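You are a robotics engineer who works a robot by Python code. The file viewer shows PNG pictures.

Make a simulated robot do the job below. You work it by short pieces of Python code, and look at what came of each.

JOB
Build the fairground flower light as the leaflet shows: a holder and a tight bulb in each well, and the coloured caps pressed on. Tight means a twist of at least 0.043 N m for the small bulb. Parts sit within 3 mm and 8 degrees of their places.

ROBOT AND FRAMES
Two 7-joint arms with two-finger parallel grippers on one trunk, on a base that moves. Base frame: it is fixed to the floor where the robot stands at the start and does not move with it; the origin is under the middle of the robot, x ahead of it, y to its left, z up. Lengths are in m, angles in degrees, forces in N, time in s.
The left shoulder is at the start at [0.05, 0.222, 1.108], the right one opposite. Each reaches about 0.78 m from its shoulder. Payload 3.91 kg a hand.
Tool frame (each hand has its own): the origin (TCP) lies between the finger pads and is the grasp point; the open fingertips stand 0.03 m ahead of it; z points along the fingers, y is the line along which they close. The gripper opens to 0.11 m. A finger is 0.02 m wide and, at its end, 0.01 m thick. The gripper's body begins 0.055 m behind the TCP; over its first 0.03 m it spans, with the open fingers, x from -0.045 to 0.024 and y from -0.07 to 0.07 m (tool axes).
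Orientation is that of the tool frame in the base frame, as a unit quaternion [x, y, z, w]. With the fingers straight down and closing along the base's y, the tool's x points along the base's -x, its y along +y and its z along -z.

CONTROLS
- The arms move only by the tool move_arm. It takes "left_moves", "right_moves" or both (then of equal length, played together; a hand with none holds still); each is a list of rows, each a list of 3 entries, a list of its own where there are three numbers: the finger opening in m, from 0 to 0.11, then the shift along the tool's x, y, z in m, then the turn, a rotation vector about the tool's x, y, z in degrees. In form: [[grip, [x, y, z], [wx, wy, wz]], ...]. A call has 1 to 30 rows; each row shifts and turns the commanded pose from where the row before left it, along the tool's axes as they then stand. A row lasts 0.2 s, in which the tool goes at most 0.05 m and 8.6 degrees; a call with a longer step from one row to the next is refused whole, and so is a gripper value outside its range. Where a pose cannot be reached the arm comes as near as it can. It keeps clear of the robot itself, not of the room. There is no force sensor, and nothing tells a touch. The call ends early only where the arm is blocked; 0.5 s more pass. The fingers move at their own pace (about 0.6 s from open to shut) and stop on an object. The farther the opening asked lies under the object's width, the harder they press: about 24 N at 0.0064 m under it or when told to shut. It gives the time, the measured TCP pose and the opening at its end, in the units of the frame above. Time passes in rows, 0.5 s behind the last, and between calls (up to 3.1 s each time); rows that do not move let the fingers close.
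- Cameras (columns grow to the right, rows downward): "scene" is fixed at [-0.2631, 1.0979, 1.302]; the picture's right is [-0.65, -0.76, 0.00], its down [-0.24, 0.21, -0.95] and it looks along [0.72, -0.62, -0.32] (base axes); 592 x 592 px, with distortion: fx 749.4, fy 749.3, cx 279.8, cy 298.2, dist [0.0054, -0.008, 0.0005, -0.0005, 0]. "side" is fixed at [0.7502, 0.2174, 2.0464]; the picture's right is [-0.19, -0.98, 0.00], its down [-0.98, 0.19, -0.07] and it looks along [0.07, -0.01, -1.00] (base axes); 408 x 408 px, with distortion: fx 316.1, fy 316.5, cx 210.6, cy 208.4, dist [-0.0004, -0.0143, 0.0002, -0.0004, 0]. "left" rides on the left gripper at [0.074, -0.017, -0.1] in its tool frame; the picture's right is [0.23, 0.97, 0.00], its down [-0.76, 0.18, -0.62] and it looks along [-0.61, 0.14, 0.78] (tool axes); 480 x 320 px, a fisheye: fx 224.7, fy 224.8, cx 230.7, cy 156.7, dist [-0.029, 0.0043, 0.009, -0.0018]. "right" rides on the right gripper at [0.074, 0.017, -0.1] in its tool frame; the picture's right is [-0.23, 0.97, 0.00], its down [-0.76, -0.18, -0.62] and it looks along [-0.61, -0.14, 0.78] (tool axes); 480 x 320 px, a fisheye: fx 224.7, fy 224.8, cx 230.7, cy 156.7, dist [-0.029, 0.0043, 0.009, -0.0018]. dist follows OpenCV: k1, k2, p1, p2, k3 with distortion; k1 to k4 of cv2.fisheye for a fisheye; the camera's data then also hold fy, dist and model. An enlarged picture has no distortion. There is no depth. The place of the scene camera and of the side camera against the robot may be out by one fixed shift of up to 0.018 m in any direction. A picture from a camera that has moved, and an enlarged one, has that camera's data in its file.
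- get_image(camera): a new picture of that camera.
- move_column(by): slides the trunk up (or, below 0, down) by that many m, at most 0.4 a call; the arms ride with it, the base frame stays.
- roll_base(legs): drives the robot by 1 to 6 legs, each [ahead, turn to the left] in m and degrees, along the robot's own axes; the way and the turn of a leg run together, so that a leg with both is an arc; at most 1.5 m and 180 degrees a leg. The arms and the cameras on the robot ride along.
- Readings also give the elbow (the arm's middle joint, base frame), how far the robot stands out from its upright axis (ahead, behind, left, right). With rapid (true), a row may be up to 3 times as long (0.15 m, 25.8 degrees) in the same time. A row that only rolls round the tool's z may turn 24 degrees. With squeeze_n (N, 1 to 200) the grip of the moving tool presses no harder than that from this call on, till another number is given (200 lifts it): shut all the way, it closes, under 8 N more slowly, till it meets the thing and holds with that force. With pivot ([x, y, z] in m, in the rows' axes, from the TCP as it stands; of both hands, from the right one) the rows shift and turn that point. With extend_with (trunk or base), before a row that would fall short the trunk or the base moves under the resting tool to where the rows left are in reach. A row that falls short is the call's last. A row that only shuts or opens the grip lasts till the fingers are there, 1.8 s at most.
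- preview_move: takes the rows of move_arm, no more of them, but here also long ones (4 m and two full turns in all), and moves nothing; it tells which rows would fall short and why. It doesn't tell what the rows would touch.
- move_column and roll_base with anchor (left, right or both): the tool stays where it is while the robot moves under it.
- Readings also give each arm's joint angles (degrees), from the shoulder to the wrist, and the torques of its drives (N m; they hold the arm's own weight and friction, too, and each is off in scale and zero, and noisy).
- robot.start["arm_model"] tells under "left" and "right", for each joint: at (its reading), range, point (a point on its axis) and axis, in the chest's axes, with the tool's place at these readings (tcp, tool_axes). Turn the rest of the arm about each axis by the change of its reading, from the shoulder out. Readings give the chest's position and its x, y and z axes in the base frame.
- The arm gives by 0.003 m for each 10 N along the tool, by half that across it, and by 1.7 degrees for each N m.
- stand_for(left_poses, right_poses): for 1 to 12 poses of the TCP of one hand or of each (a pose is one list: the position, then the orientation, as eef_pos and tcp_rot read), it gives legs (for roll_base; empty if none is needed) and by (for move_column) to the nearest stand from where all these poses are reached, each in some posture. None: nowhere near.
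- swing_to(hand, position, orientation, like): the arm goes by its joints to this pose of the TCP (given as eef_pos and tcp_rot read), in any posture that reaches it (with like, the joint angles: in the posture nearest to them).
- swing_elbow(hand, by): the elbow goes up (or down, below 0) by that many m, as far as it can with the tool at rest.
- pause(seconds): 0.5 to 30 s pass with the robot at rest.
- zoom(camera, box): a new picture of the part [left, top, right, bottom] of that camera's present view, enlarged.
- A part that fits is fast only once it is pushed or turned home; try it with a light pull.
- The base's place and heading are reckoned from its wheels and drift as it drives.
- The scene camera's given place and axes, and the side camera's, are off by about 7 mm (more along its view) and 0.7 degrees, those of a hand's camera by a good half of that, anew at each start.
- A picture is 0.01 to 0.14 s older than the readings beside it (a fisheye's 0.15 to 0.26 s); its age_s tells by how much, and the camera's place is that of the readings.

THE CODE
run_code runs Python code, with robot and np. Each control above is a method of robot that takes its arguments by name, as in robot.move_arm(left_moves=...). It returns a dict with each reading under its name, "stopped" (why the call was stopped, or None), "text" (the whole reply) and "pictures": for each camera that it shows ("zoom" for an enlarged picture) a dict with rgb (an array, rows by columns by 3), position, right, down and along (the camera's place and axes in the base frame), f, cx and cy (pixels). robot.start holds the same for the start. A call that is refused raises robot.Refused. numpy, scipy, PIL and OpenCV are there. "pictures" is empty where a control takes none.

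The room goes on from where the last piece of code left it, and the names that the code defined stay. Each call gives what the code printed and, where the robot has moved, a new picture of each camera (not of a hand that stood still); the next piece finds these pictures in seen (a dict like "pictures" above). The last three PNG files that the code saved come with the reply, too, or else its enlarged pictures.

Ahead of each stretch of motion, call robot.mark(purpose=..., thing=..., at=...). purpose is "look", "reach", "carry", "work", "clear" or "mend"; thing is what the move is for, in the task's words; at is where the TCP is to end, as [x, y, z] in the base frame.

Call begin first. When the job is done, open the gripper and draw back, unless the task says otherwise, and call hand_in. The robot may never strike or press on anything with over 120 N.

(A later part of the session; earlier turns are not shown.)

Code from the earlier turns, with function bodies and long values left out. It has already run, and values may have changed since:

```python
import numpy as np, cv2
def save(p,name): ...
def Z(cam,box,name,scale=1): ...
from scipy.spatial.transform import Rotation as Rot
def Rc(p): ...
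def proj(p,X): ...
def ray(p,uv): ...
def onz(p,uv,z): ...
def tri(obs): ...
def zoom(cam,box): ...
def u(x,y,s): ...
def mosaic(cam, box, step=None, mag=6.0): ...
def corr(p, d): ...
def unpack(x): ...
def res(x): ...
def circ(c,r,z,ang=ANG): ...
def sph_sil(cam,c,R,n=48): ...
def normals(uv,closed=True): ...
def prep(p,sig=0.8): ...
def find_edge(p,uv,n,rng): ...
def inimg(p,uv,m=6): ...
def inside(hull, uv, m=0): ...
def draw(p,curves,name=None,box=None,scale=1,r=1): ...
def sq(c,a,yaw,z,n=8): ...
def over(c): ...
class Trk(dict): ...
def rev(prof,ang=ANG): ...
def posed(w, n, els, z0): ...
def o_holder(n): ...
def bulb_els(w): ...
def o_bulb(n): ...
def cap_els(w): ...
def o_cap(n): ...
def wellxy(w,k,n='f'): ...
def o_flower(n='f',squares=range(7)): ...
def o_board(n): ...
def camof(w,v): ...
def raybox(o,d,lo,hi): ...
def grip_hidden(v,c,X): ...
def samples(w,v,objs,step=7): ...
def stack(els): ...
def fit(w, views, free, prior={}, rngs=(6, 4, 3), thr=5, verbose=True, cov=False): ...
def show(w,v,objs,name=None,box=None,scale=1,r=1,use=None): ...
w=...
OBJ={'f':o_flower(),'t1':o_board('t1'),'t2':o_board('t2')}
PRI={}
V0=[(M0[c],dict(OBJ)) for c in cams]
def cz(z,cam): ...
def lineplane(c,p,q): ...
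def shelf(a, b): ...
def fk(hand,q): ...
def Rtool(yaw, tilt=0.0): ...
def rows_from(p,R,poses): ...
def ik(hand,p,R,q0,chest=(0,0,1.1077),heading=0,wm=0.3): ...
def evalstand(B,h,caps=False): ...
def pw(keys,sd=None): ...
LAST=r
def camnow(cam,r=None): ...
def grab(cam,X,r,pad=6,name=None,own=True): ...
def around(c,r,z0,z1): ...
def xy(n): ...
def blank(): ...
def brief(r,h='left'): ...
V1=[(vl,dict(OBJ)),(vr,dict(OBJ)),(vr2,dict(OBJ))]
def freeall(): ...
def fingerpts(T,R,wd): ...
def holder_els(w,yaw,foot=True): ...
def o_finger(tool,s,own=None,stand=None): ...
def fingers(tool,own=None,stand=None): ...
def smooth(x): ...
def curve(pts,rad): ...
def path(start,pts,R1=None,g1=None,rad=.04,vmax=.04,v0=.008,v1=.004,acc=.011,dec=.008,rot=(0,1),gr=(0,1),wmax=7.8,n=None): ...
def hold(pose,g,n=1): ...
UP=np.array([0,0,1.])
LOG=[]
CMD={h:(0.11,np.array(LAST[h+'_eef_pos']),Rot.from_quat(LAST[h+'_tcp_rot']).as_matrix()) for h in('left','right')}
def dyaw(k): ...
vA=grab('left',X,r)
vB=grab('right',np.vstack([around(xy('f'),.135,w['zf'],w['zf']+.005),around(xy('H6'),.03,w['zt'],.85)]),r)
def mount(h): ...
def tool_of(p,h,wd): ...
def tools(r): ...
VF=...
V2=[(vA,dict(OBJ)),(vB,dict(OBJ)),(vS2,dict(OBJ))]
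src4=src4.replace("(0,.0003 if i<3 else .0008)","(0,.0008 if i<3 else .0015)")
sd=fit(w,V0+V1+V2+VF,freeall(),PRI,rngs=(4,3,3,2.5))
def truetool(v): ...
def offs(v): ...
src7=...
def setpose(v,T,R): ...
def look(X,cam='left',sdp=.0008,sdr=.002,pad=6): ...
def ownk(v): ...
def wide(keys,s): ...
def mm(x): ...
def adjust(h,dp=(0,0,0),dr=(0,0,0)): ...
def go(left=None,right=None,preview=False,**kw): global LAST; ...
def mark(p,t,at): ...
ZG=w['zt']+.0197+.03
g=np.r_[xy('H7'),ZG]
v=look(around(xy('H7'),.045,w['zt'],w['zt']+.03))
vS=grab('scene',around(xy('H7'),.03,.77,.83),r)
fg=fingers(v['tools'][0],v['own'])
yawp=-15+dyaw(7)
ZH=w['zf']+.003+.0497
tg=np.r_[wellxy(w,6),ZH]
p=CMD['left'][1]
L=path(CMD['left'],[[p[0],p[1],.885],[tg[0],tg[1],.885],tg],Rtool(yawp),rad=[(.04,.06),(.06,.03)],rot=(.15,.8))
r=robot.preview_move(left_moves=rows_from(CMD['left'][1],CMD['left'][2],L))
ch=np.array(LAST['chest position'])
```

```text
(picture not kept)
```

```python
def jpath(q0,q1,ch):
    for s in np.linspace(0,1,9):
        t,R,pts,_=fk('left',np.array(q0)*(1-s)+np.array(q1)*s); print((t+ch).round(3),'tilt %.0f'%np.degrees(np.arccos(-R[2,2])),'elbow',(pts[3]+ch).round(2))
pa=np.array([.52,.27,.95]); pb=np.r_[wellxy(w,6)+[-.02,.03],.94]
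qa=ik('left',pa,Rtool(-17),LAST['left_joint angles'],ch,wm=.05)[0]
for like in([80,22,-92,90,80,-80,43],[60,30,-70,90,65,-90,43]):
    qb=ik('left',pb,Rtool(yawp),like,ch,wm=0.0)[0]; print(qa.round(0),qb.round(0)); jpath(qa,qb,ch)
```

```text
[-29. 126.  24. 129. 110. -64.  34.] [ 90.  24. -87.  91.  90. -93.  45.]
code30:4: RuntimeWarning: invalid value encountered in arccos
  t,R,pts,_=fk('left',np.array(q0)*(1-s)+np.array(q1)*s); print((t+ch).round(3),'tilt %.0f'%np.degrees(np.arccos(-R[2,2])),'elbow',(pts[3]+ch).round(2))
[0.52 0.27 0.95] tilt nan elbow [0.34 0.46 1.26]
[0.533 0.33  0.958] tilt 6 elbow [0.28 0.5  1.22]
[0.538 0.359 0.944] tilt 13 elbow [0.26 0.52 1.16]
[0.551 0.35  0.917] tilt 21 elbow [0.26 0.52 1.1 ]
[0.573 0.306 0.894] tilt 27 elbow [0.3  0.51 1.04]
[0.599 0.24  0.887] tilt 30 elbow [0.36 0.48 1.01]
[0.619 0.168 0.895] tilt 27 elbow [0.42 0.44 1.02]
[0.632 0.107 0.914] tilt 17 elbow [0.48 0.38 1.05]
[0.645 0.067 0.94 ] tilt nan elbow [0.52 0.32 1.11]
[-29. 126.  24. 129. 110. -64.  34.] [  75.   20.  -66.   91.   76. -108.   43.]
[0.52 0.27 0.95] tilt nan elbow [0.34 0.46 1.26]
[0.534 0.332 0.959] tilt 5 elbow [0.29 0.5  1.22]
[0.539 0.368 0.945] tilt 10 elbow [0.26 0.52 1.16]
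[0.548 0.369 0.916] tilt 15 elbow [0.26 0.52 1.09]
[0.568 0.335 0.889] tilt 20 elbow [0.29 0.51 1.03]
[0.595 0.276 0.875] tilt 23 elbow [0.34 0.48 0.99]
[0.62  0.203 0.881] tilt 21 elbow [0.41 0.43 0.98]
[0.637 0.13  0.905] tilt 14 elbow [0.47 0.37 1.  ]
[0.645 0.067 0.94 ] tilt nan elbow [0.51 0.31 1.04]
at 7 s; pictures: none, as the robot has not moved
```

```python
mark('carry','first holder to the centre well',np.r_[wellxy(w,6),w['zf']-w['hf1']+.0497])
p=CMD['left'][1]
L=path(CMD['left'],[p+UP*.06,[.525,.25,.97]],Rtool(-17),rad=.04,v1=.012,dec=.012,rot=(.3,1))
r=go(L)
pb=np.r_[wellxy(w,6)+[-.012,.018],.96]; Rb=Rtool(yawp)
r=robot.swing_to(hand='left',position=[float(x) for x in pb],orientation=[float(x) for x in Rot.from_matrix(Rb).as_quat()],like=[92,21,-92,88,90,-90,44]); LAST=r; brief(r)
CMD['left']=(0.0,pb,Rb)
if r['stopped'] is None and np.linalg.norm(np.array(r['left_eef_pos'])-pb)<.004:
    L=path(CMD['left'],[tg+UP*.06,tg+UP*.003],rad=.04,v1=.003,dec=.007); r=go(L)
    v=look(around(wellxy(w,6),.075,w['zf'],w['zf']+.03)); vS=grab('scene',around(wellxy(w,6),.04,.785,.84),r); vR=grab('right',around(wellxy(w,6),.05,.785,.84),r)
    save(v['rgb'],'a.png'); save(vS['rgb'],'b.png'); save(vR['rgb'],'c.png')
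```

```text
left t=8.8 n=6 [0.5259, 0.2492, 0.9696] err [ 0.9 -0.8 -0.4] [ 0.1  0.2 -0. ] w 0.0251 q [-29 130  29 128 115 -66  35] tq [7.33, 5.38, 4.51, -2.23, -0.07, 0.01, -0.02]
Traceback (most recent call last):
  File "code31", line 7, in <module>
    r=robot.swing_to(hand='left',position=[float(x) for x in pb],orientation=[float(x) for x in Rot.from_matrix(Rb).as_quat()],like=[92,21,-92,88,90,-90,44]); LAST=r; brief(r)
Refused: it found no way there; nothing moved
at 9 s; pictures: scene, left, side
```

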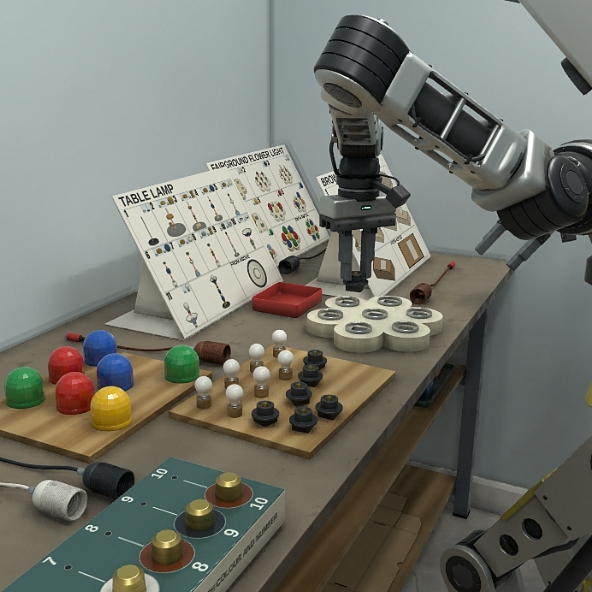

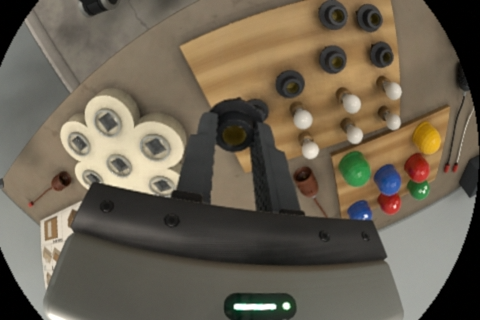

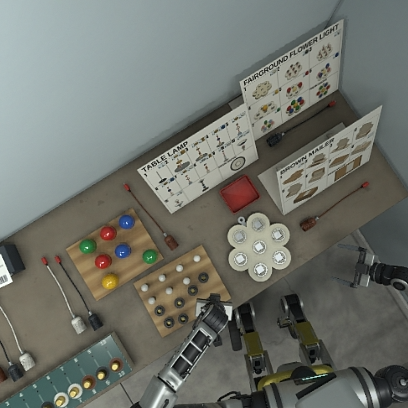

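```python
qa=np.array(LAST['left_joint angles'])
def jstat(q0,q1):
    Z=[];T=[];Bz=[]
    for s in np.linspace(0,1,21):
        t,R,pts,_=fk('left',np.array(q0)*(1-s)+np.array(q1)*s); Z.append(t+ch); T.append(np.degrees(np.arccos(min(1,-R[2,2]))))
    Z=np.array(Z); d=(Z[-1]-Z[0]); d/=np.linalg.norm(d); dev=np.linalg.norm(np.cross(Z-Z[0],d),axis=1).max()
    return 'low %s sag %.3f dev %.3f tilt %.0f'%(Z[Z[:,2].argmin()].round(3),min(Z[0,2],Z[-1,2])-Z[:,2].min(),dev,max(T))
for pb in([.653,.054,.96],[.653,.054,.93],[.62,.11,.94],[.59,.16,.95]):
    for like in([92,21,-92,88,90,-90,44],[110,25,-115,90,105,-70,44],[125,35,-130,90,115,-60,44]):
        qb=ik('left',pb,Rtool(yawp),like,ch,wm=0.0)[0]; print(pb,qb.round(0),jstat(qa,qb))
```

```text
[0.653, 0.054, 0.96] [ 95.  21. -89.  87.  94. -93.  44.] low [0.606 0.255 0.908] sag 0.052 dev 0.100 tilt 34
[0.653, 0.054, 0.96] [ 111.   18. -112.   87.  111.  -77.   41.] low [0.601 0.233 0.92 ] sag 0.040 dev 0.083 tilt 44
[0.653, 0.054, 0.96] [ 119.   14. -123.   87.  121.  -69.   37.] low [0.6   0.2   0.927] sag 0.033 dev 0.074 tilt 49
[0.653, 0.054, 0.93] [ 92.  21. -91.  88.  92. -90.  44.] low [0.613 0.223 0.889] sag 0.041 dev 0.108 tilt 33
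[0.653, 0.054, 0.93] [ 108.   18. -113.   88.  109.  -74.   42.] low [0.606 0.197 0.904] sag 0.026 dev 0.089 tilt 43
[0.653, 0.054, 0.93] [ 116.   13. -124.   88.  119.  -66.   38.] low [0.598 0.196 0.912] sag 0.018 dev 0.079 tilt 49
[0.62, 0.11, 0.94] [ 93.  33. -90. 102.  93. -91.  46.] low [0.581 0.244 0.91 ] sag 0.030 dev 0.083 tilt 28
[0.62, 0.11, 0.94] [ 113.   30. -115.  102.  107.  -74.   43.] low [0.579 0.213 0.922] sag 0.018 dev 0.069 tilt 39
[0.62, 0.11, 0.94] [ 122.   25. -127.  102.  116.  -64.   39.] low [0.59  0.081 0.927] sag 0.013 dev 0.061 tilt 45
[0.59, 0.16, 0.95] [ 94.  45. -89. 112.  94. -92.  45.] low [0.56  0.245 0.926] sag 0.024 dev 0.067 tilt 24
[0.59, 0.16, 0.95] [ 117.   41. -117.  112.  106.  -75.   42.] low [0.56  0.21  0.933] sag 0.017 dev 0.057 tilt 34
[0.59, 0.16, 0.95] [ 128.   35. -131.  112.  114.  -65.   38.] low [0.561 0.12  0.937] sag 0.013 dev 0.052 tilt 41
at 9 s; pictures: none, as the robot has not moved
```

```python
pb=np.array([.62,.11,.94]); Rb=Rtool(yawp)
r=robot.swing_to(hand='left',position=[float(x) for x in pb],orientation=[float(x) for x in Rot.from_matrix(Rb).as_quat()],like=[92,33,-89,102,92,-91,46]); LAST=r; brief(r)
CMD['left']=(0.0,pb,Rb)
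if r['stopped'] is None and np.linalg.norm(np.array(r['left_eef_pos'])-pb)<.004:
    L=path(CMD['left'],[tg+UP*.05,tg+UP*.002],rad=[(.06,.035)],v0=.012,v1=.003,dec=.007); r=go(L)
    v=look(around(wellxy(w,6),.075,w['zf'],w['zf']+.03)); vS=grab('scene',around(wellxy(w,6),.04,.785,.84),r); vR=grab('right',around(wellxy(w,6),.05,.785,.84),r)
    save(v['rgb'],'a.png'); save(vS['rgb'],'b.png'); save(vR['rgb'],'c.png')
```

```text
Traceback (most recent call last):
  File "code33", line 3, in <module>
    r=robot.swing_to(hand='left',position=[float(x) for x in pb],orientation=[float(x) for x in Rot.from_matrix(Rb).as_quat()],like=[92,33,-89,102,92,-91,46]); LAST=r; brief(r)
Refused: it found no way there; nothing moved
at 9 s; pictures: scene, side
```

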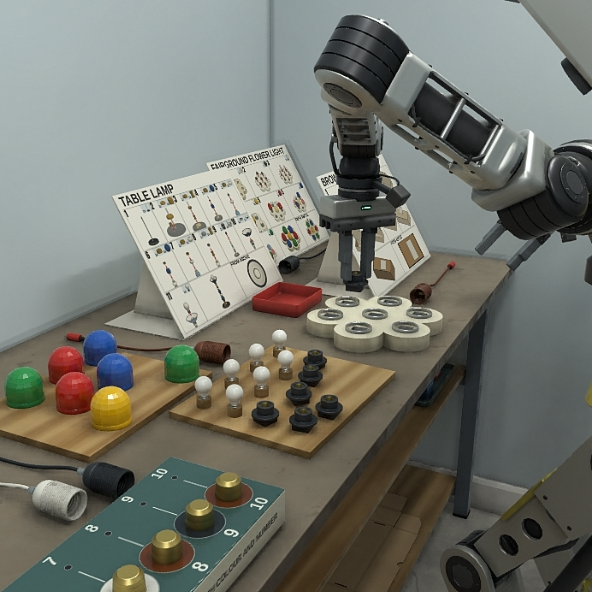

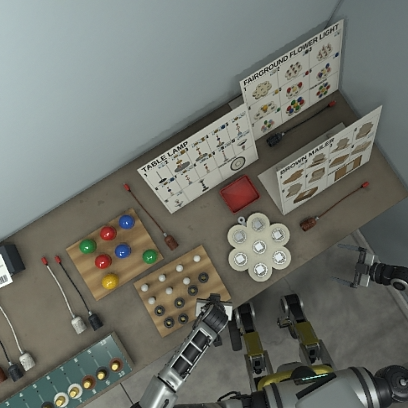

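```python
done=False
cands=[([.59,.16,.95],[94,45,-89,112,94,-92,45]),([.59,.16,.95],[80,45,-70,112,80,-105,45]),([.59,.16,.97],[110,42,-108,112,103,-80,43]),([.56,.2,.96],[92,55,-88,120,92,-92,45]),
       ([.56,.2,.96],[72,55,-65,120,80,-108,45]),([.62,.11,.99],[110,30,-108,102,103,-84,43]),([.653,.054,.94],[108,18,-112,88,109,-75,42]),([.53,.24,.97],[85,64,-80,127,90,-98,45]),([.53,.24,.97],[60,70,-55,127,85,-108,40])]
for pb,like in cands:
    pb=np.array(pb); qb=ik('left',pb,Rb,like,ch,wm=0.0)[0]; print(pb,qb.round(0),jstat(qa,qb))
    try:
        r=robot.swing_to(hand='left',position=[float(x) for x in pb],orientation=[float(x) for x in Rot.from_matrix(Rb).as_quat()],like=[float(x) for x in qb]); LAST=r; brief(r); CMD['left']=(0.0,pb,Rb); done=True; break
    except robot.Refused as e: print('  refused',e)
```

```text
[0.59 0.16 0.95] [ 94.  45. -89. 112.  94. -92.  45.] low [0.56  0.246 0.926] sag 0.024 dev 0.067 tilt 24
  refused it found no way there; nothing moved
[0.59 0.16 0.95] [  78.   42.  -69.  112.   86. -105.   45.] low [0.555 0.271 0.92 ] sag 0.030 dev 0.073 tilt 18
  refused it found no way there; nothing moved
[0.59 0.16 0.97] [ 112.   43. -107.  111.  104.  -83.   43.] low [0.555 0.254 0.943] sag 0.027 dev 0.055 tilt 31
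  refused it found no way there; nothing moved
[0.56 0.2  0.96] [ 94.  54. -87. 120.  95. -95.  44.] low [0.534 0.269 0.939] sag 0.021 dev 0.051 tilt 19
  refused it found no way there; nothing moved
[0.56 0.2  0.96] [  73.   51.  -62.  120.   88. -108.   44.] low [0.528 0.291 0.936] sag 0.024 dev 0.055 tilt 14
  refused it found no way there; nothing moved
[0.62 0.11 0.99] [ 112.   32. -104.  100.  108.  -84.   43.] low [0.574 0.263 0.946] sag 0.025 dev 0.065 tilt 36
  refused it found no way there; nothing moved
[0.653 0.054 0.94 ] [ 109.   18. -112.   88.  109.  -76.   41.] low [0.607 0.2   0.909] sag 0.031 dev 0.088 tilt 43
  refused it found no way there; nothing moved
[0.53 0.24 0.97] [  88.   64.  -77.  127.   96. -100.   40.] low [0.507 0.299 0.953] sag 0.017 dev 0.030 tilt 14
  refused it found no way there; nothing moved
[0.53 0.24 0.97] [  67.   59.  -52.  127.   91. -111.   41.] low [0.508 0.299 0.952] sag 0.018 dev 0.028 tilt 10
  refused it found no way there; nothing moved
at 9 s; pictures: scene, side
```

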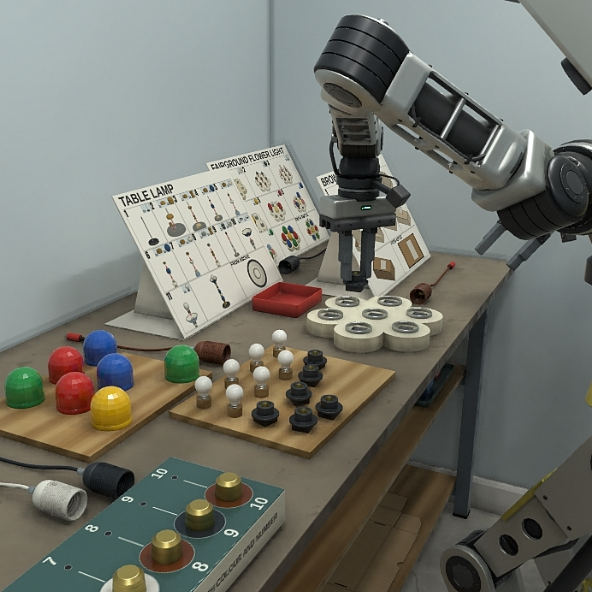

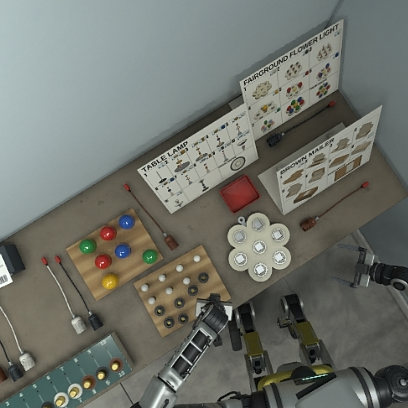

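```python
p0=CMD['left'][1]
def pv(poses):
    r=robot.preview_move(left_moves=rows_from(CMD['left'][1],CMD['left'][2],poses)); return r['text']
for via in([[.50,.40,.97]],[[.45,.42,.97]],[[.42,.47,.97]],[[.36,.52,.97]],[[.5,.45,.9]],[[.55,.45,.97]],[[.62,.4,.97]],[[.72,.25,.97]],[[.75,.15,.93]],[[.5,.3,1.1]],[[.45,.42,1.08]]):
    print(via,pv([(0,np.array(q),Rb) for q in via]+[(0,tg+UP*.06,Rb)])[:170])
```

```text
[[0.5, 0.4, 0.97]] every row is in reach
[[0.45, 0.42, 0.97]] every row is in reach
[[0.42, 0.47, 0.97]] every row is in reach
[[0.36, 0.52, 0.97]] every row is in reach
[[0.5, 0.45, 0.9]] every row is in reach
[[0.55, 0.45, 0.97]] left hand would fall short: row 2 (row 2: joint 1, 2 at its end (1 is at the shoulder); short by 0.117 m and 0.0 degrees; another posture of the arm reaches the last pose
[[0.62, 0.4, 0.97]] left hand would fall short: row 2 (row 2: joint 1, 2 at its end (1 is at the shoulder); short by 0.125 m and 0.0 degrees; another posture of the arm reaches the last pose
[[0.72, 0.25, 0.97]] left hand would fall short: row 2 (row 2: joint 1, 2 at its end (1 is at the shoulder); short by 0.185 m and 0.0 degrees; another posture of the arm reaches the last pose
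[[0.75, 0.15, 0.93]] left hand would fall short: row 1, 2 (row 1: joint 1, 2 at its end (1 is at the shoulder); short by 0.076 m and 2.0 degrees; another posture of the arm reaches the last p
[[0.5, 0.3, 1.1]] left hand would fall short: row 2 (row 2: joint 1, 2 at its end (1 is at the shoulder); short by 0.117 m and 0.0 degrees; another posture of the arm reaches the last pose
[[0.45, 0.42, 1.08]] left hand would fall short: row 2 (row 2: joint 1, 2 at its end (1 is at the shoulder); short by 0.113 m and 0.0 degrees; another posture of the arm reaches the last pose
at 9 s; pictures: scene, side
```

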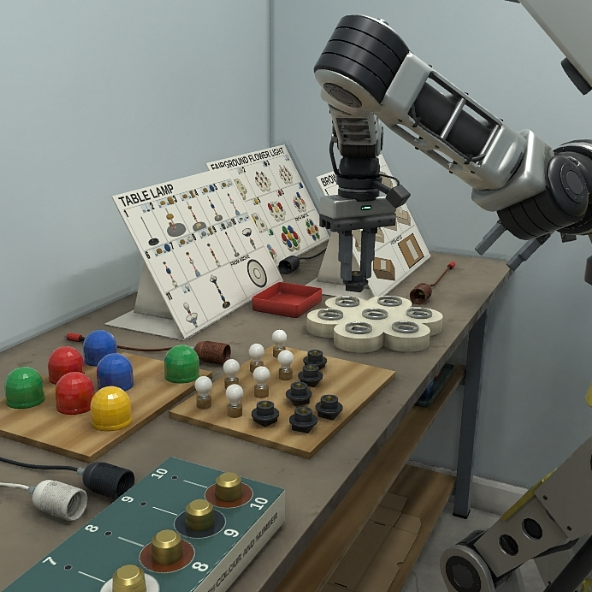

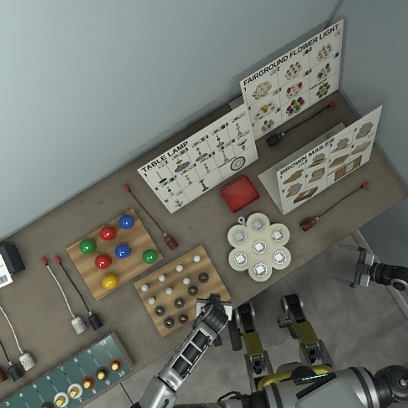

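```python
best=None
for via in([.49,.34,.94],[.48,.37,.94],[.48,.40,.94],[.47,.42,.94],[.46,.45,.94]):
    L=path(CMD['left'],[via,tg+UP*.055,tg+UP*.002],Rb,rad=[(.04,.04),(.07,.035)],v0=.012,v1=.003,dec=.007,vmax=.035,rot=(0,.8))
    t=pv(L); print(via,len(L),t[:150])
    if t.startswith('every') and best is None: best=(via,L)
blank()
```

```text
[0.49, 0.34, 0.94] 16 left hand would fall short: row 10, 11, 12, 13, 14, 15 (row 10: joint 1, 2 at its end (1 is at the shoulder); short by 0.019 m and 0.0 degrees; anothe
[0.48, 0.37, 0.94] 18 left hand would fall short: row 12, 13, 14, 15, 16, 17 (row 12: joint 1, 2 at its end (1 is at the shoulder); short by 0.022 m and 0.0 degrees; anothe
[0.48, 0.4, 0.94] 20 every row is in reach
[0.47, 0.42, 0.94] 21 every row is in reach
[0.46, 0.45, 0.94] 23 every row is in reach
at 9 s; pictures: scene, side, n.png
```

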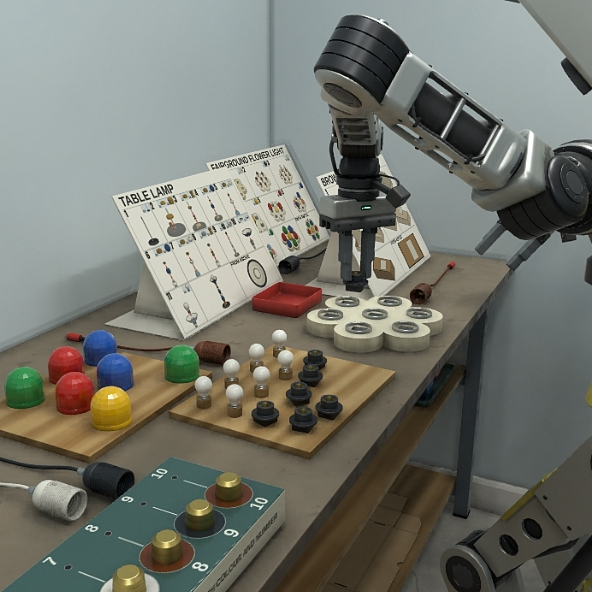

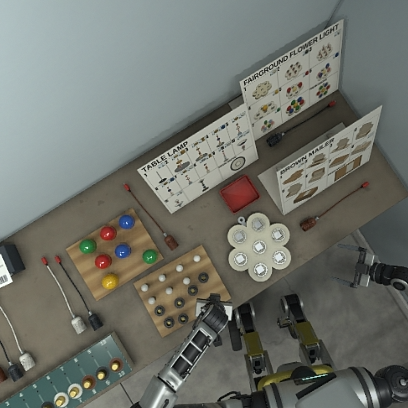

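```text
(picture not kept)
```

```python
L=path(CMD['left'],[[.47,.42,.94],tg+UP*.06,tg+UP*.005],Rb,rad=[(.04,.04),(.07,.035)],v0=.012,v1=.003,dec=.007,vmax=.035,rot=(0,.8))
t=pv(L); assert t.startswith('every'),t
r=go(L); print(r['left_elbow'],r['chest position'])
v=look(around(wellxy(w,6),.075,w['zf'],w['zf']+.03)); vS=grab('scene',around(wellxy(w,6),.04,.785,.84),r); vR=grab('right',around(wellxy(w,6),.05,.785,.84),r)
w.update(hx=CMD['left'][1][0],hy=CMD['left'][1][1],hz=CMD['left'][1][2]-.0497-w['zt'],ha=w['fa']+w['wa'],hrx=0.,hry=0.)
O={'f':OBJ['f'],'h':o_holder('h')}
show(w,v,O,'a.png',scale=.7); show(w,vS,O,'b.png',scale=1.3); show(w,vR,O,'c.png',scale=1.3)
```

```text
left t=13.7 n=21 [0.6644, 0.0362, 0.8472] err [-0.8 -0.3 -0.1] [-0.1  0.  -0.1] w 0.0251 q [ 72  15 -78  80  72 -94  40] tq [13.74, -0.47, 5.68, 1.5, -0.03, 0.07, -0.1]
[0.5165, 0.2834, 1.0234] [0.1881, 0.0012, 1.1112]
at 14 s; pictures: scene, left, side, a.png, b.png, c.png
```

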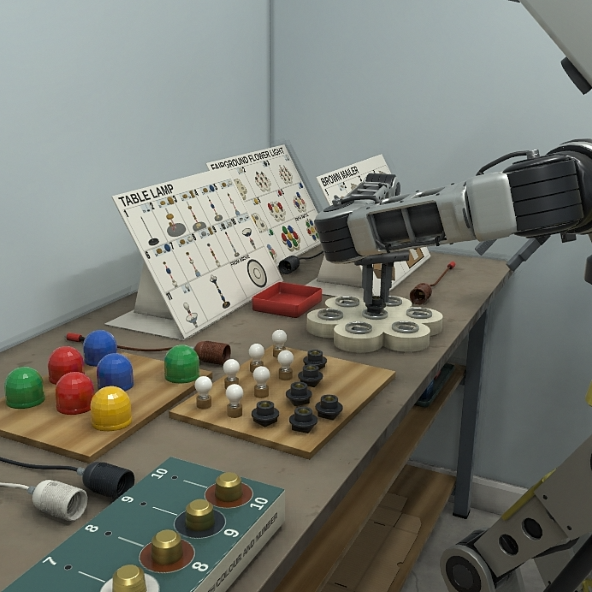

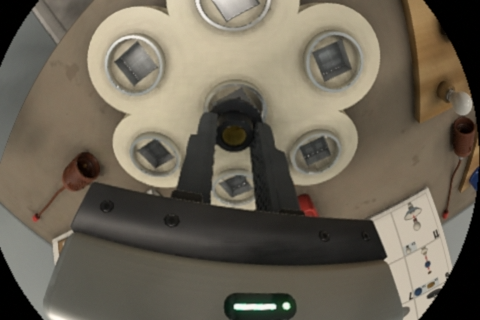

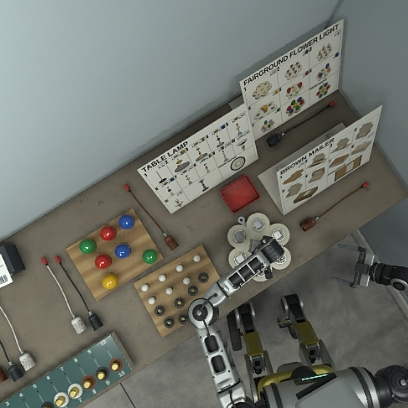

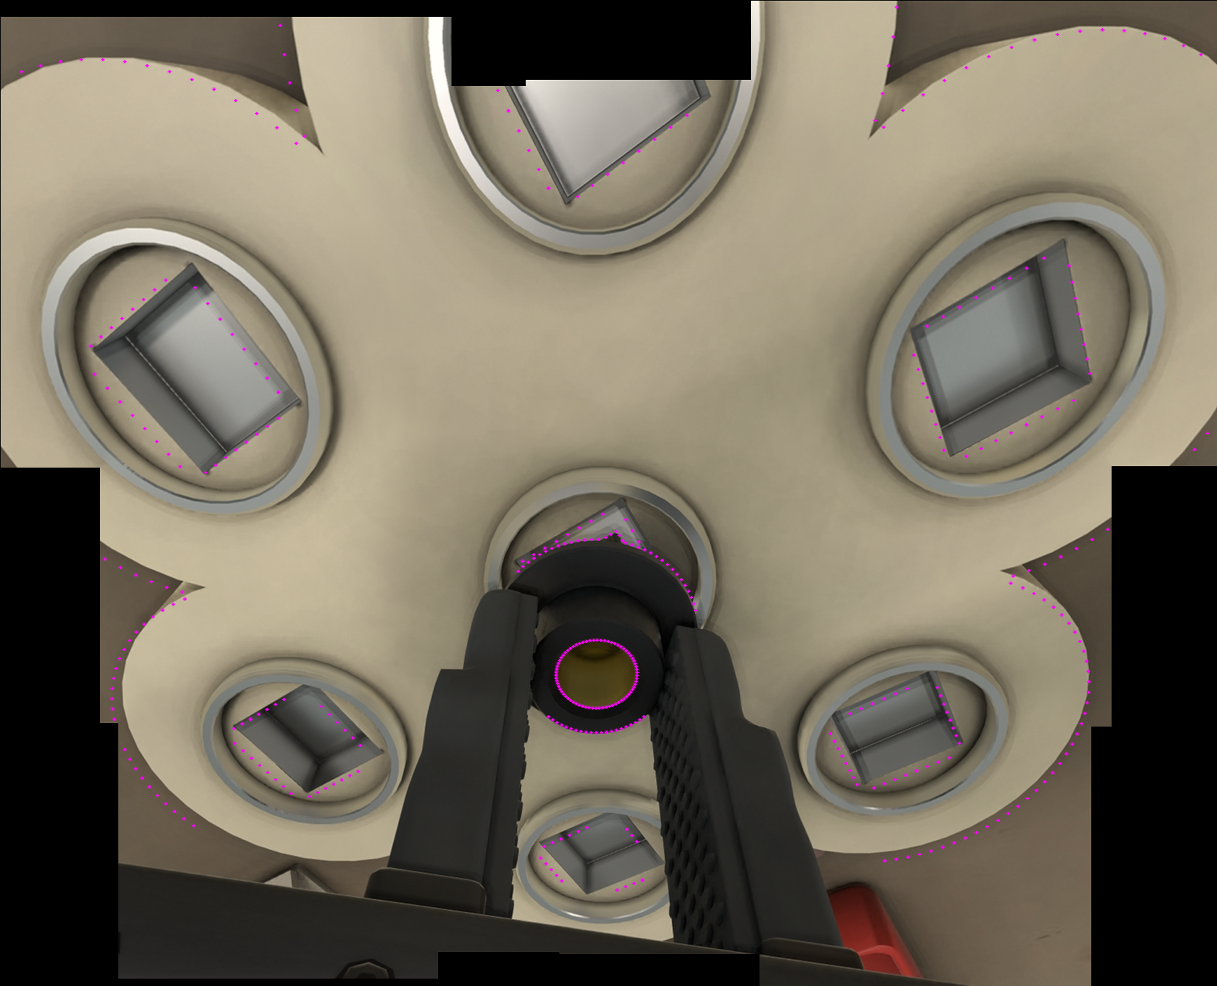

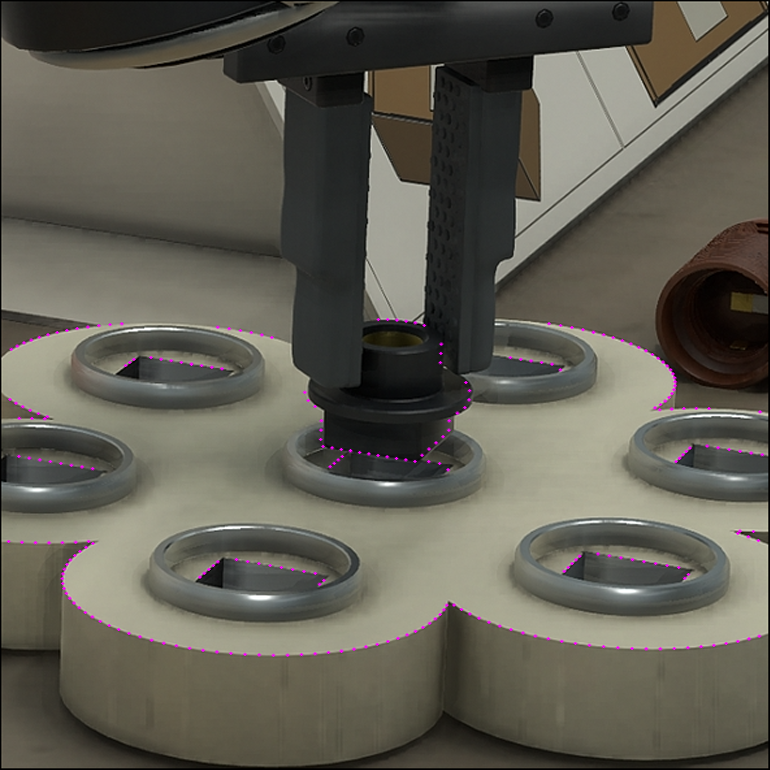

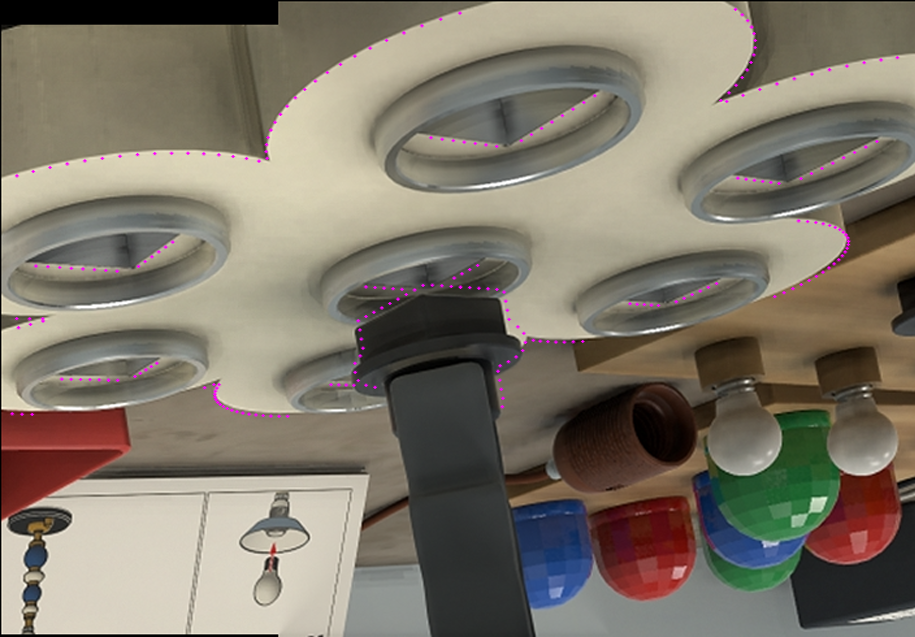

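```python
for j in range(6): PRI[v['own']+str(j)]=(0,.0015 if j<3 else .003)
fit(w,[(v,O,['f'])],ownk(v),PRI,rngs=(20,14,8,5,3)); pw(ownk(v))
fit(w,[(vR,O,['f'])],ownk(vR),{k:(0,.002) for k in ownk(vR)},rngs=(5,3,3)); pw(ownk(vR))
T,R=truetool(v); w['hx'],w['hy']=T[:2]; w['hz']=T[2]-.0497-w['zt']
hk=['hx','hy','hz','ha','hrx','hry']; P={**PRI,'hrx':(0,.005),'hry':(0,.005),'ha':(w['ha'],.05)}
sd=fit(w,[(v,O),(vS,O),(vR,O)],hk+ownk(v)+ownk(vR),P,rngs=(6,4,3,2.5)); pw(hk+ownk(v),sd)
print('holder - well',mm(xy('h')-wellxy(w,6)),'yaw',np.degrees(w['ha']-w['fa']-w['wa']),'above',mm(w['hz']+w['zt']-w['zf']),'tool-cmd',offs(v),'in hand',mm(truetool(v)[1].T@(np.r_[xy('h'),w['hz']+w['zt']]-truetool(v)[0])))
a=show(w,v,O,None,scale=.55); save(a,'a.png'); show(w,vS,O,'b.png',box=[180,200,420,420],scale=3); show(w,vR,O,'c.png',box=[220,150,440,330],scale=3)
```

```text
[('left3', 239, 0.22)]
o3_0 0.34, o3_1 -1.19, o3_2 3.14, o3_3 -0.51, o3_4 0.47, o3_5 -1.62
[('right5', 183, 0.16)]
o5_0 -0.36, o5_1 -1.28, o5_2 0.76, o5_3 0.84, o5_4 -1.05, o5_5 0.60
[('left3', 335, 0.2), ('scene4', 212, 0.22), ('right5', 224, 0.19)]
hx 665.79(0.11), hy 35.13(0.11), hz 29.46(0.10), ha 379.54(14.29), hrx -1.38(4.06), hry -0.07(3.68), o3_0 0.36(0.05), o3_1 -1.22(0.06), o3_2 3.14(0.04), o3_3 -0.21(0.56), o3_4 0.64(0.70), o3_5 -1.56(0.22)
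holder - well [ 0.56 -1.41] yaw 0.05105658685029388 above 11.08 tool-cmd (array([ 0.0004, -0.0012,  0.0031]), array([-0.012 ,  0.0369, -0.0892])) in hand [-0.28 -0.07 49.76]
at 14 s; pictures: a.png, b.png, c.png
```

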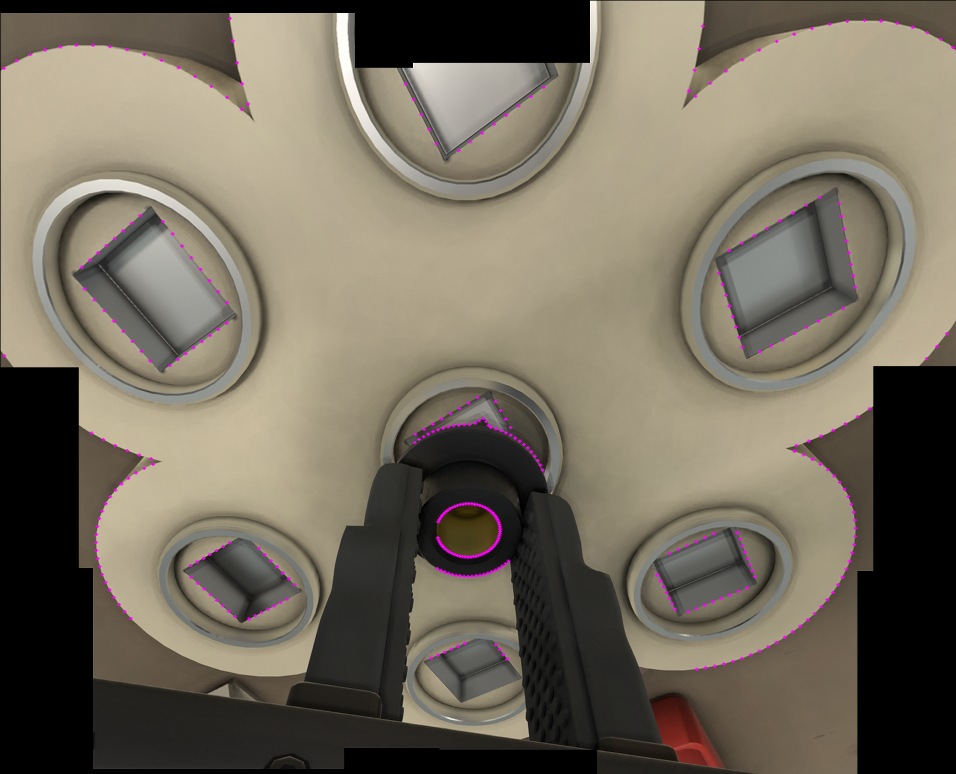

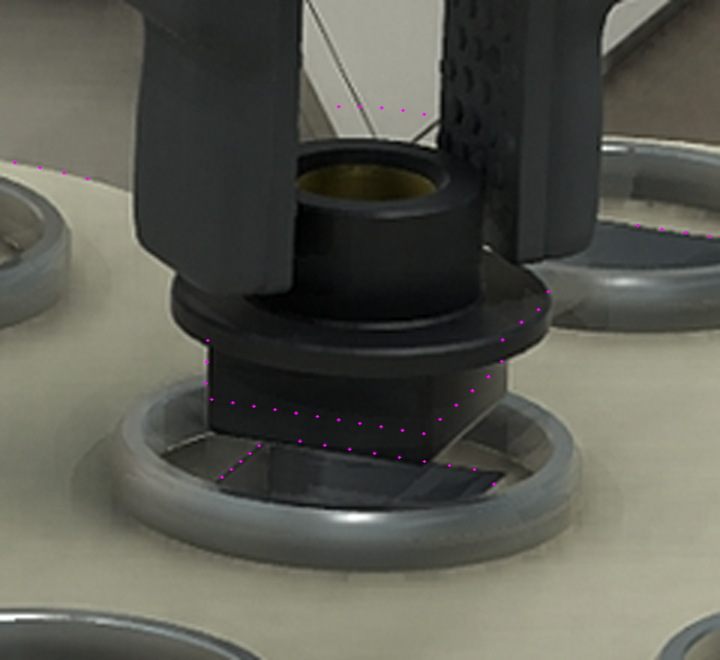

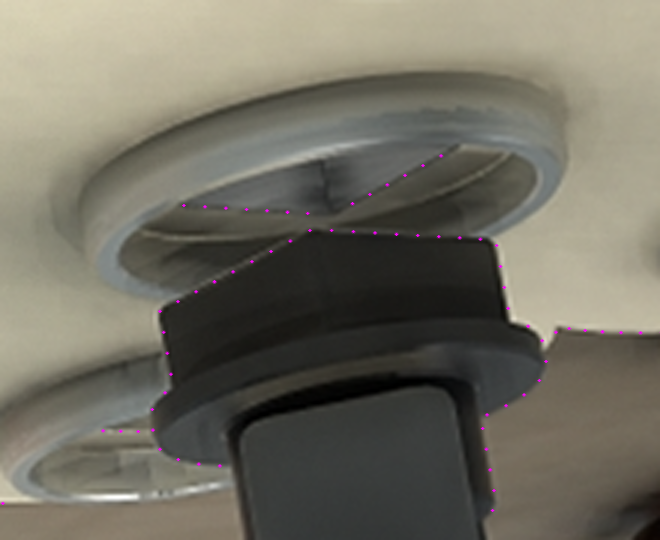

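```python
E=offs(v)[0]; inh=np.r_[xy('h'),w['hz']+w['zt']]-CMD['left'][1]   # holder origin minus commanded TCP
seat=np.r_[wellxy(w,6),w['zf']-w['hf1']]-inh
mark('work','press the first holder into the centre well',seat)
L=path(CMD['left'],[seat+UP*.017,seat-UP*.004],rad=.003,vmax=.007,v0=.003,v1=.002,acc=.003,dec=.002)
r=go(L)
def measure_holder(k,z0,sq_):
    r=LAST; q=wellxy(w,k)
    v=look(around(q,.07,w['zf'],w['zf']+.02),sdp=.003,sdr=.004); vS=grab('scene',around(q,.035,.785,.83),r); vR=grab('right',around(q,.05,.785,.83),r)
    for j in range(6): w[vR['own']+str(j)]=RO[j]; PRI[vR['own']+str(j)]=(RO[j],.001)
    return v,vS,vR
RO=[w[k] for k in ownk(vR)]
v,vS,vR=measure_holder(6,0,None)
save(cv2.resize(vS['rgb'][150:450,130:470],None,fx=2.5,fy=2.5,interpolation=cv2.INTER_CUBIC),'b.png'); save(cv2.resize(vR['rgb'],None,fx=1.3,fy=1.3),'c.png'); save(cv2.resize(v['rgb'],None,fx=.6,fy=.6),'a.png')
```

```text
left t=15.0 n=6 [0.6642, 0.0364, 0.8266] err [-0.5 -1.5  6.5] [-0.  -0.2 -0.1] w 0.0248 q [ 70  15 -79  79  70 -92  39] tq [7.5, -0.06, 1.68, 0.54, 0.0, 0.32, -0.05]
at 15 s; pictures: scene, left, side, b.png, c.png, a.png
```

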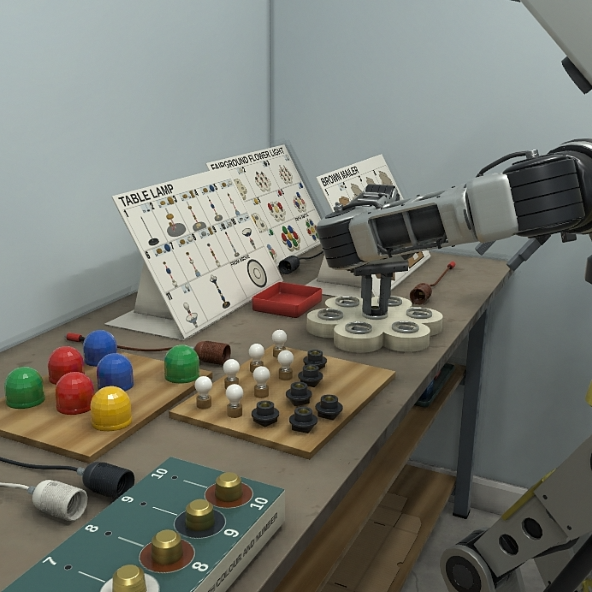

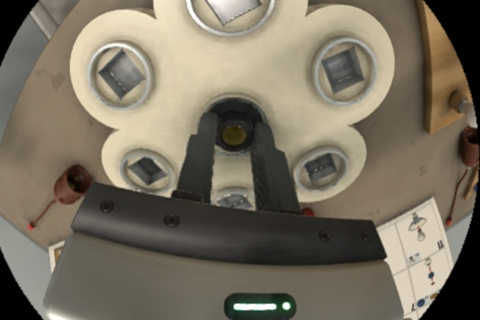

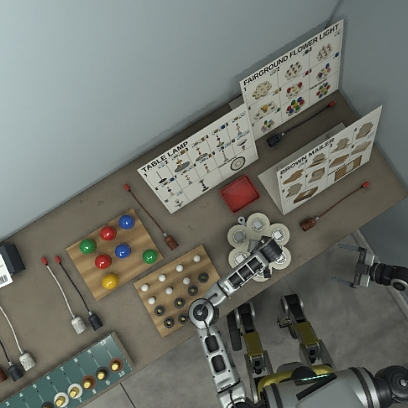

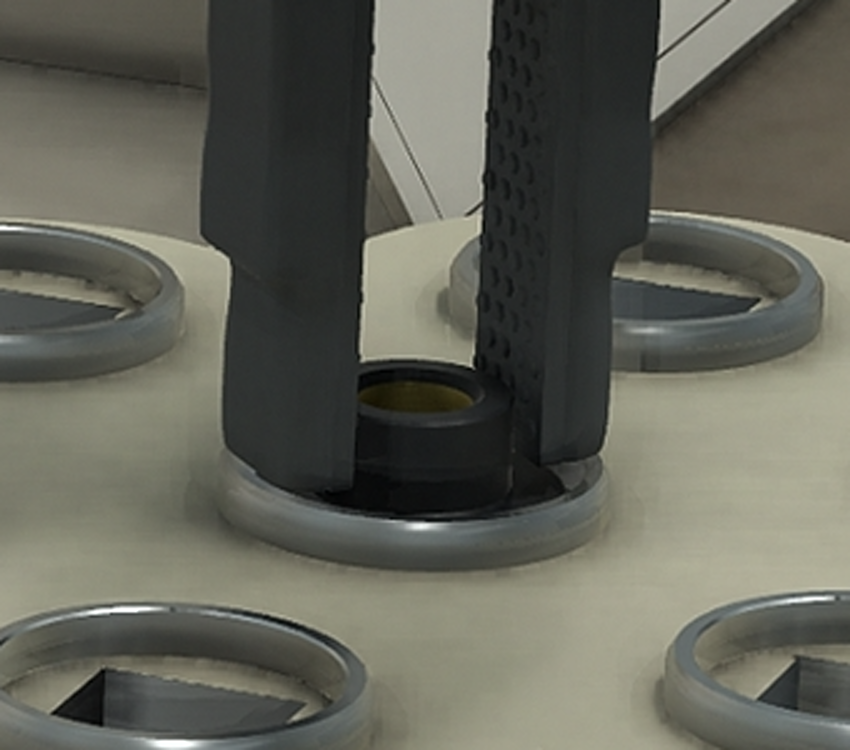

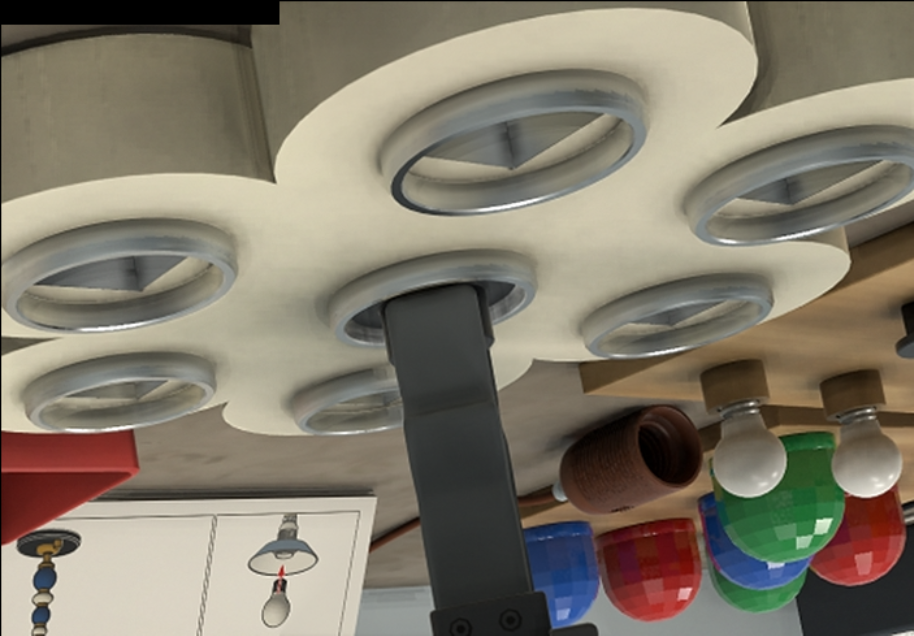

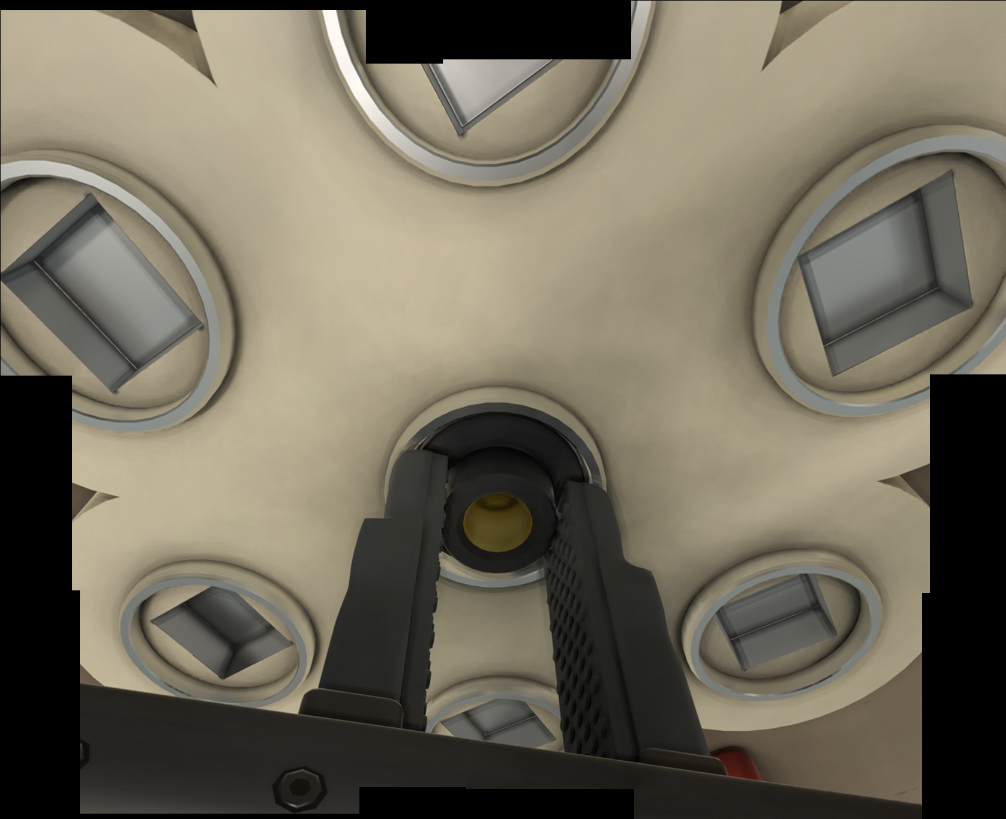

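```python
def o_seated(n):
    # only the neck and bore show once it is in a well
    def f(w):
        b=.0005
        els=[('hull',rev([(w['rh'],w['hf2']+.003),(w['rh'],w['hh']-b),(w['rh']-b,w['hh'])])),('occ',rev([(w['rf'],w['hf1']),(w['rf'],w['hf2']+.004)])),('bore',rev([(w['rbo'],w['hh']-w['dbo'])]))]
        return posed(w,n,els,w['zf']-w['hf1'])
    return f
def locate(v,O,use,guess=None,rngs=(16,10,6,4,3)):
    if guess is not None:
        for j in range(3): w[v['own']+str(j)]=guess[j]
    fit(w,[(v,O,use)],ownk(v),PRI,rngs=rngs,verbose=False); n=sum(len(x[1]) for x in v['last']); med=np.median(np.abs(np.concatenate([x[2] for x in v['last']])))
    print('located %s: n %d med %.2f px, tool-cmd'%(v['name'],n,med),mm(offs(v)[0]),offs(v)[1].round(2)); return offs(v)[0]
w.update(h6x=w['fx'],h6y=w['fy'],h6z=0.)
O={'f':o_flower('f',range(6)),'h6':o_seated('h6')}
locate(v,O,['f'],E+[0,0,.005])
sd=fit(w,[(v,O),(vS,O)],['h6x','h6y','h6z']+ownk(v),PRI,rngs=(14,10,6,4,3)); print(mm(xy('h6')-wellxy(w,6)),mm(w['h6z']),'tip above top',mm(truetool(v)[0][2]-.03-w['zf']))
show(w,v,O,'a.png',box=[550,550,1150,1100],scale=1.2); show(w,vS,O,'b.png',box=[180,200,420,420],scale=3)
```

```text
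located left6: n 117 med 0.33 px, tool-cmd [ 0.36 -0.89  6.76] [ 0.07 -0.08 -0.09]
[('left6', 185, 0.21), ('scene7', 205, 0.23)]
[0.18 0.41] -0.5 tip above top 7.25
at 15 s; pictures: a.png, b.png
```

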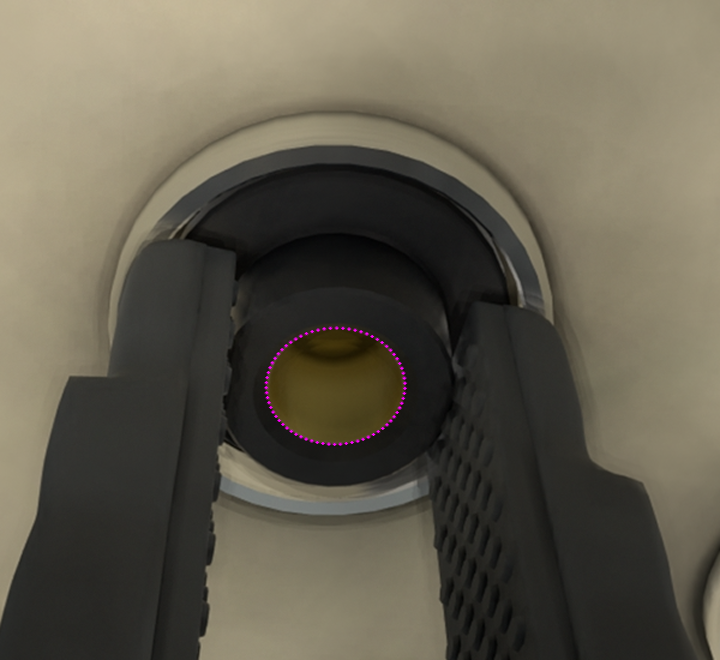

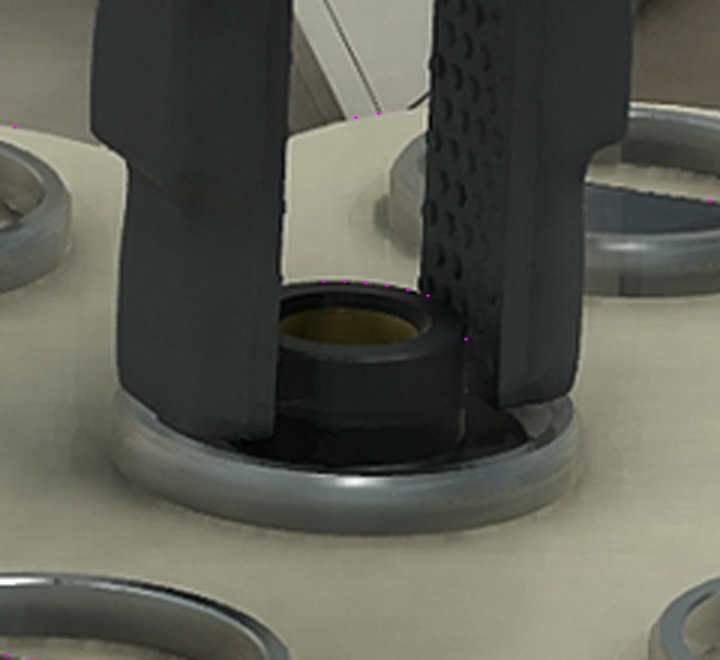

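```python
c=CMD['left']; mark('work','light pull on the first holder',c[1]+UP*.0075)
L=[(0.,c[1]+UP*d,c[2]) for d in(.0036,.0036,.0055,.0075)]
r=go(L,squeeze_n=2)
v=look(around(wellxy(w,6),.07,w['zf'],w['zf']+.02),sdp=.003,sdr=.004); vS=grab('scene',np.vstack([around(xy('f'),.135,.76,.79),around(xy('f'),.03,.79,.83)]),r)
locate(v,O,['f'],E)
sd=fit(w,[(v,O),(vS,O)],['h6x','h6y','h6z']+ownk(v),PRI,rngs=(24,16,10,6,4,3)); print(mm(xy('h6')-wellxy(w,6)),mm(w['h6z']),'tip above top',mm(truetool(v)[0][2]-.03-w['zf']))
show(w,v,O,'a.png',box=[550,550,1150,1100],scale=1.2); show(w,vS,O,'b.png',scale=1.3)
```

```text
left t=16.0 n=4 [0.664, 0.0365, 0.8261] err [-0.7 -1.4 -1.5] [ 0.   0.1 -0.2] w 0.0259 q [ 70  15 -78  79  70 -92  39] tq [13.82, -0.31, 5.45, 2.08, 0.08, -0.15, 0.0]
located left9: n 50 med 0.58 px, tool-cmd [ 0.47 -0.96  1.2 ] [-0.43 -0.24  0.15]
[('left9', 214, 0.21), ('scene10', 325, 0.14)]
[-0.02  0.38] -0.26 tip above top 6.72
at 16 s; pictures: scene, side, a.png, b.png
```

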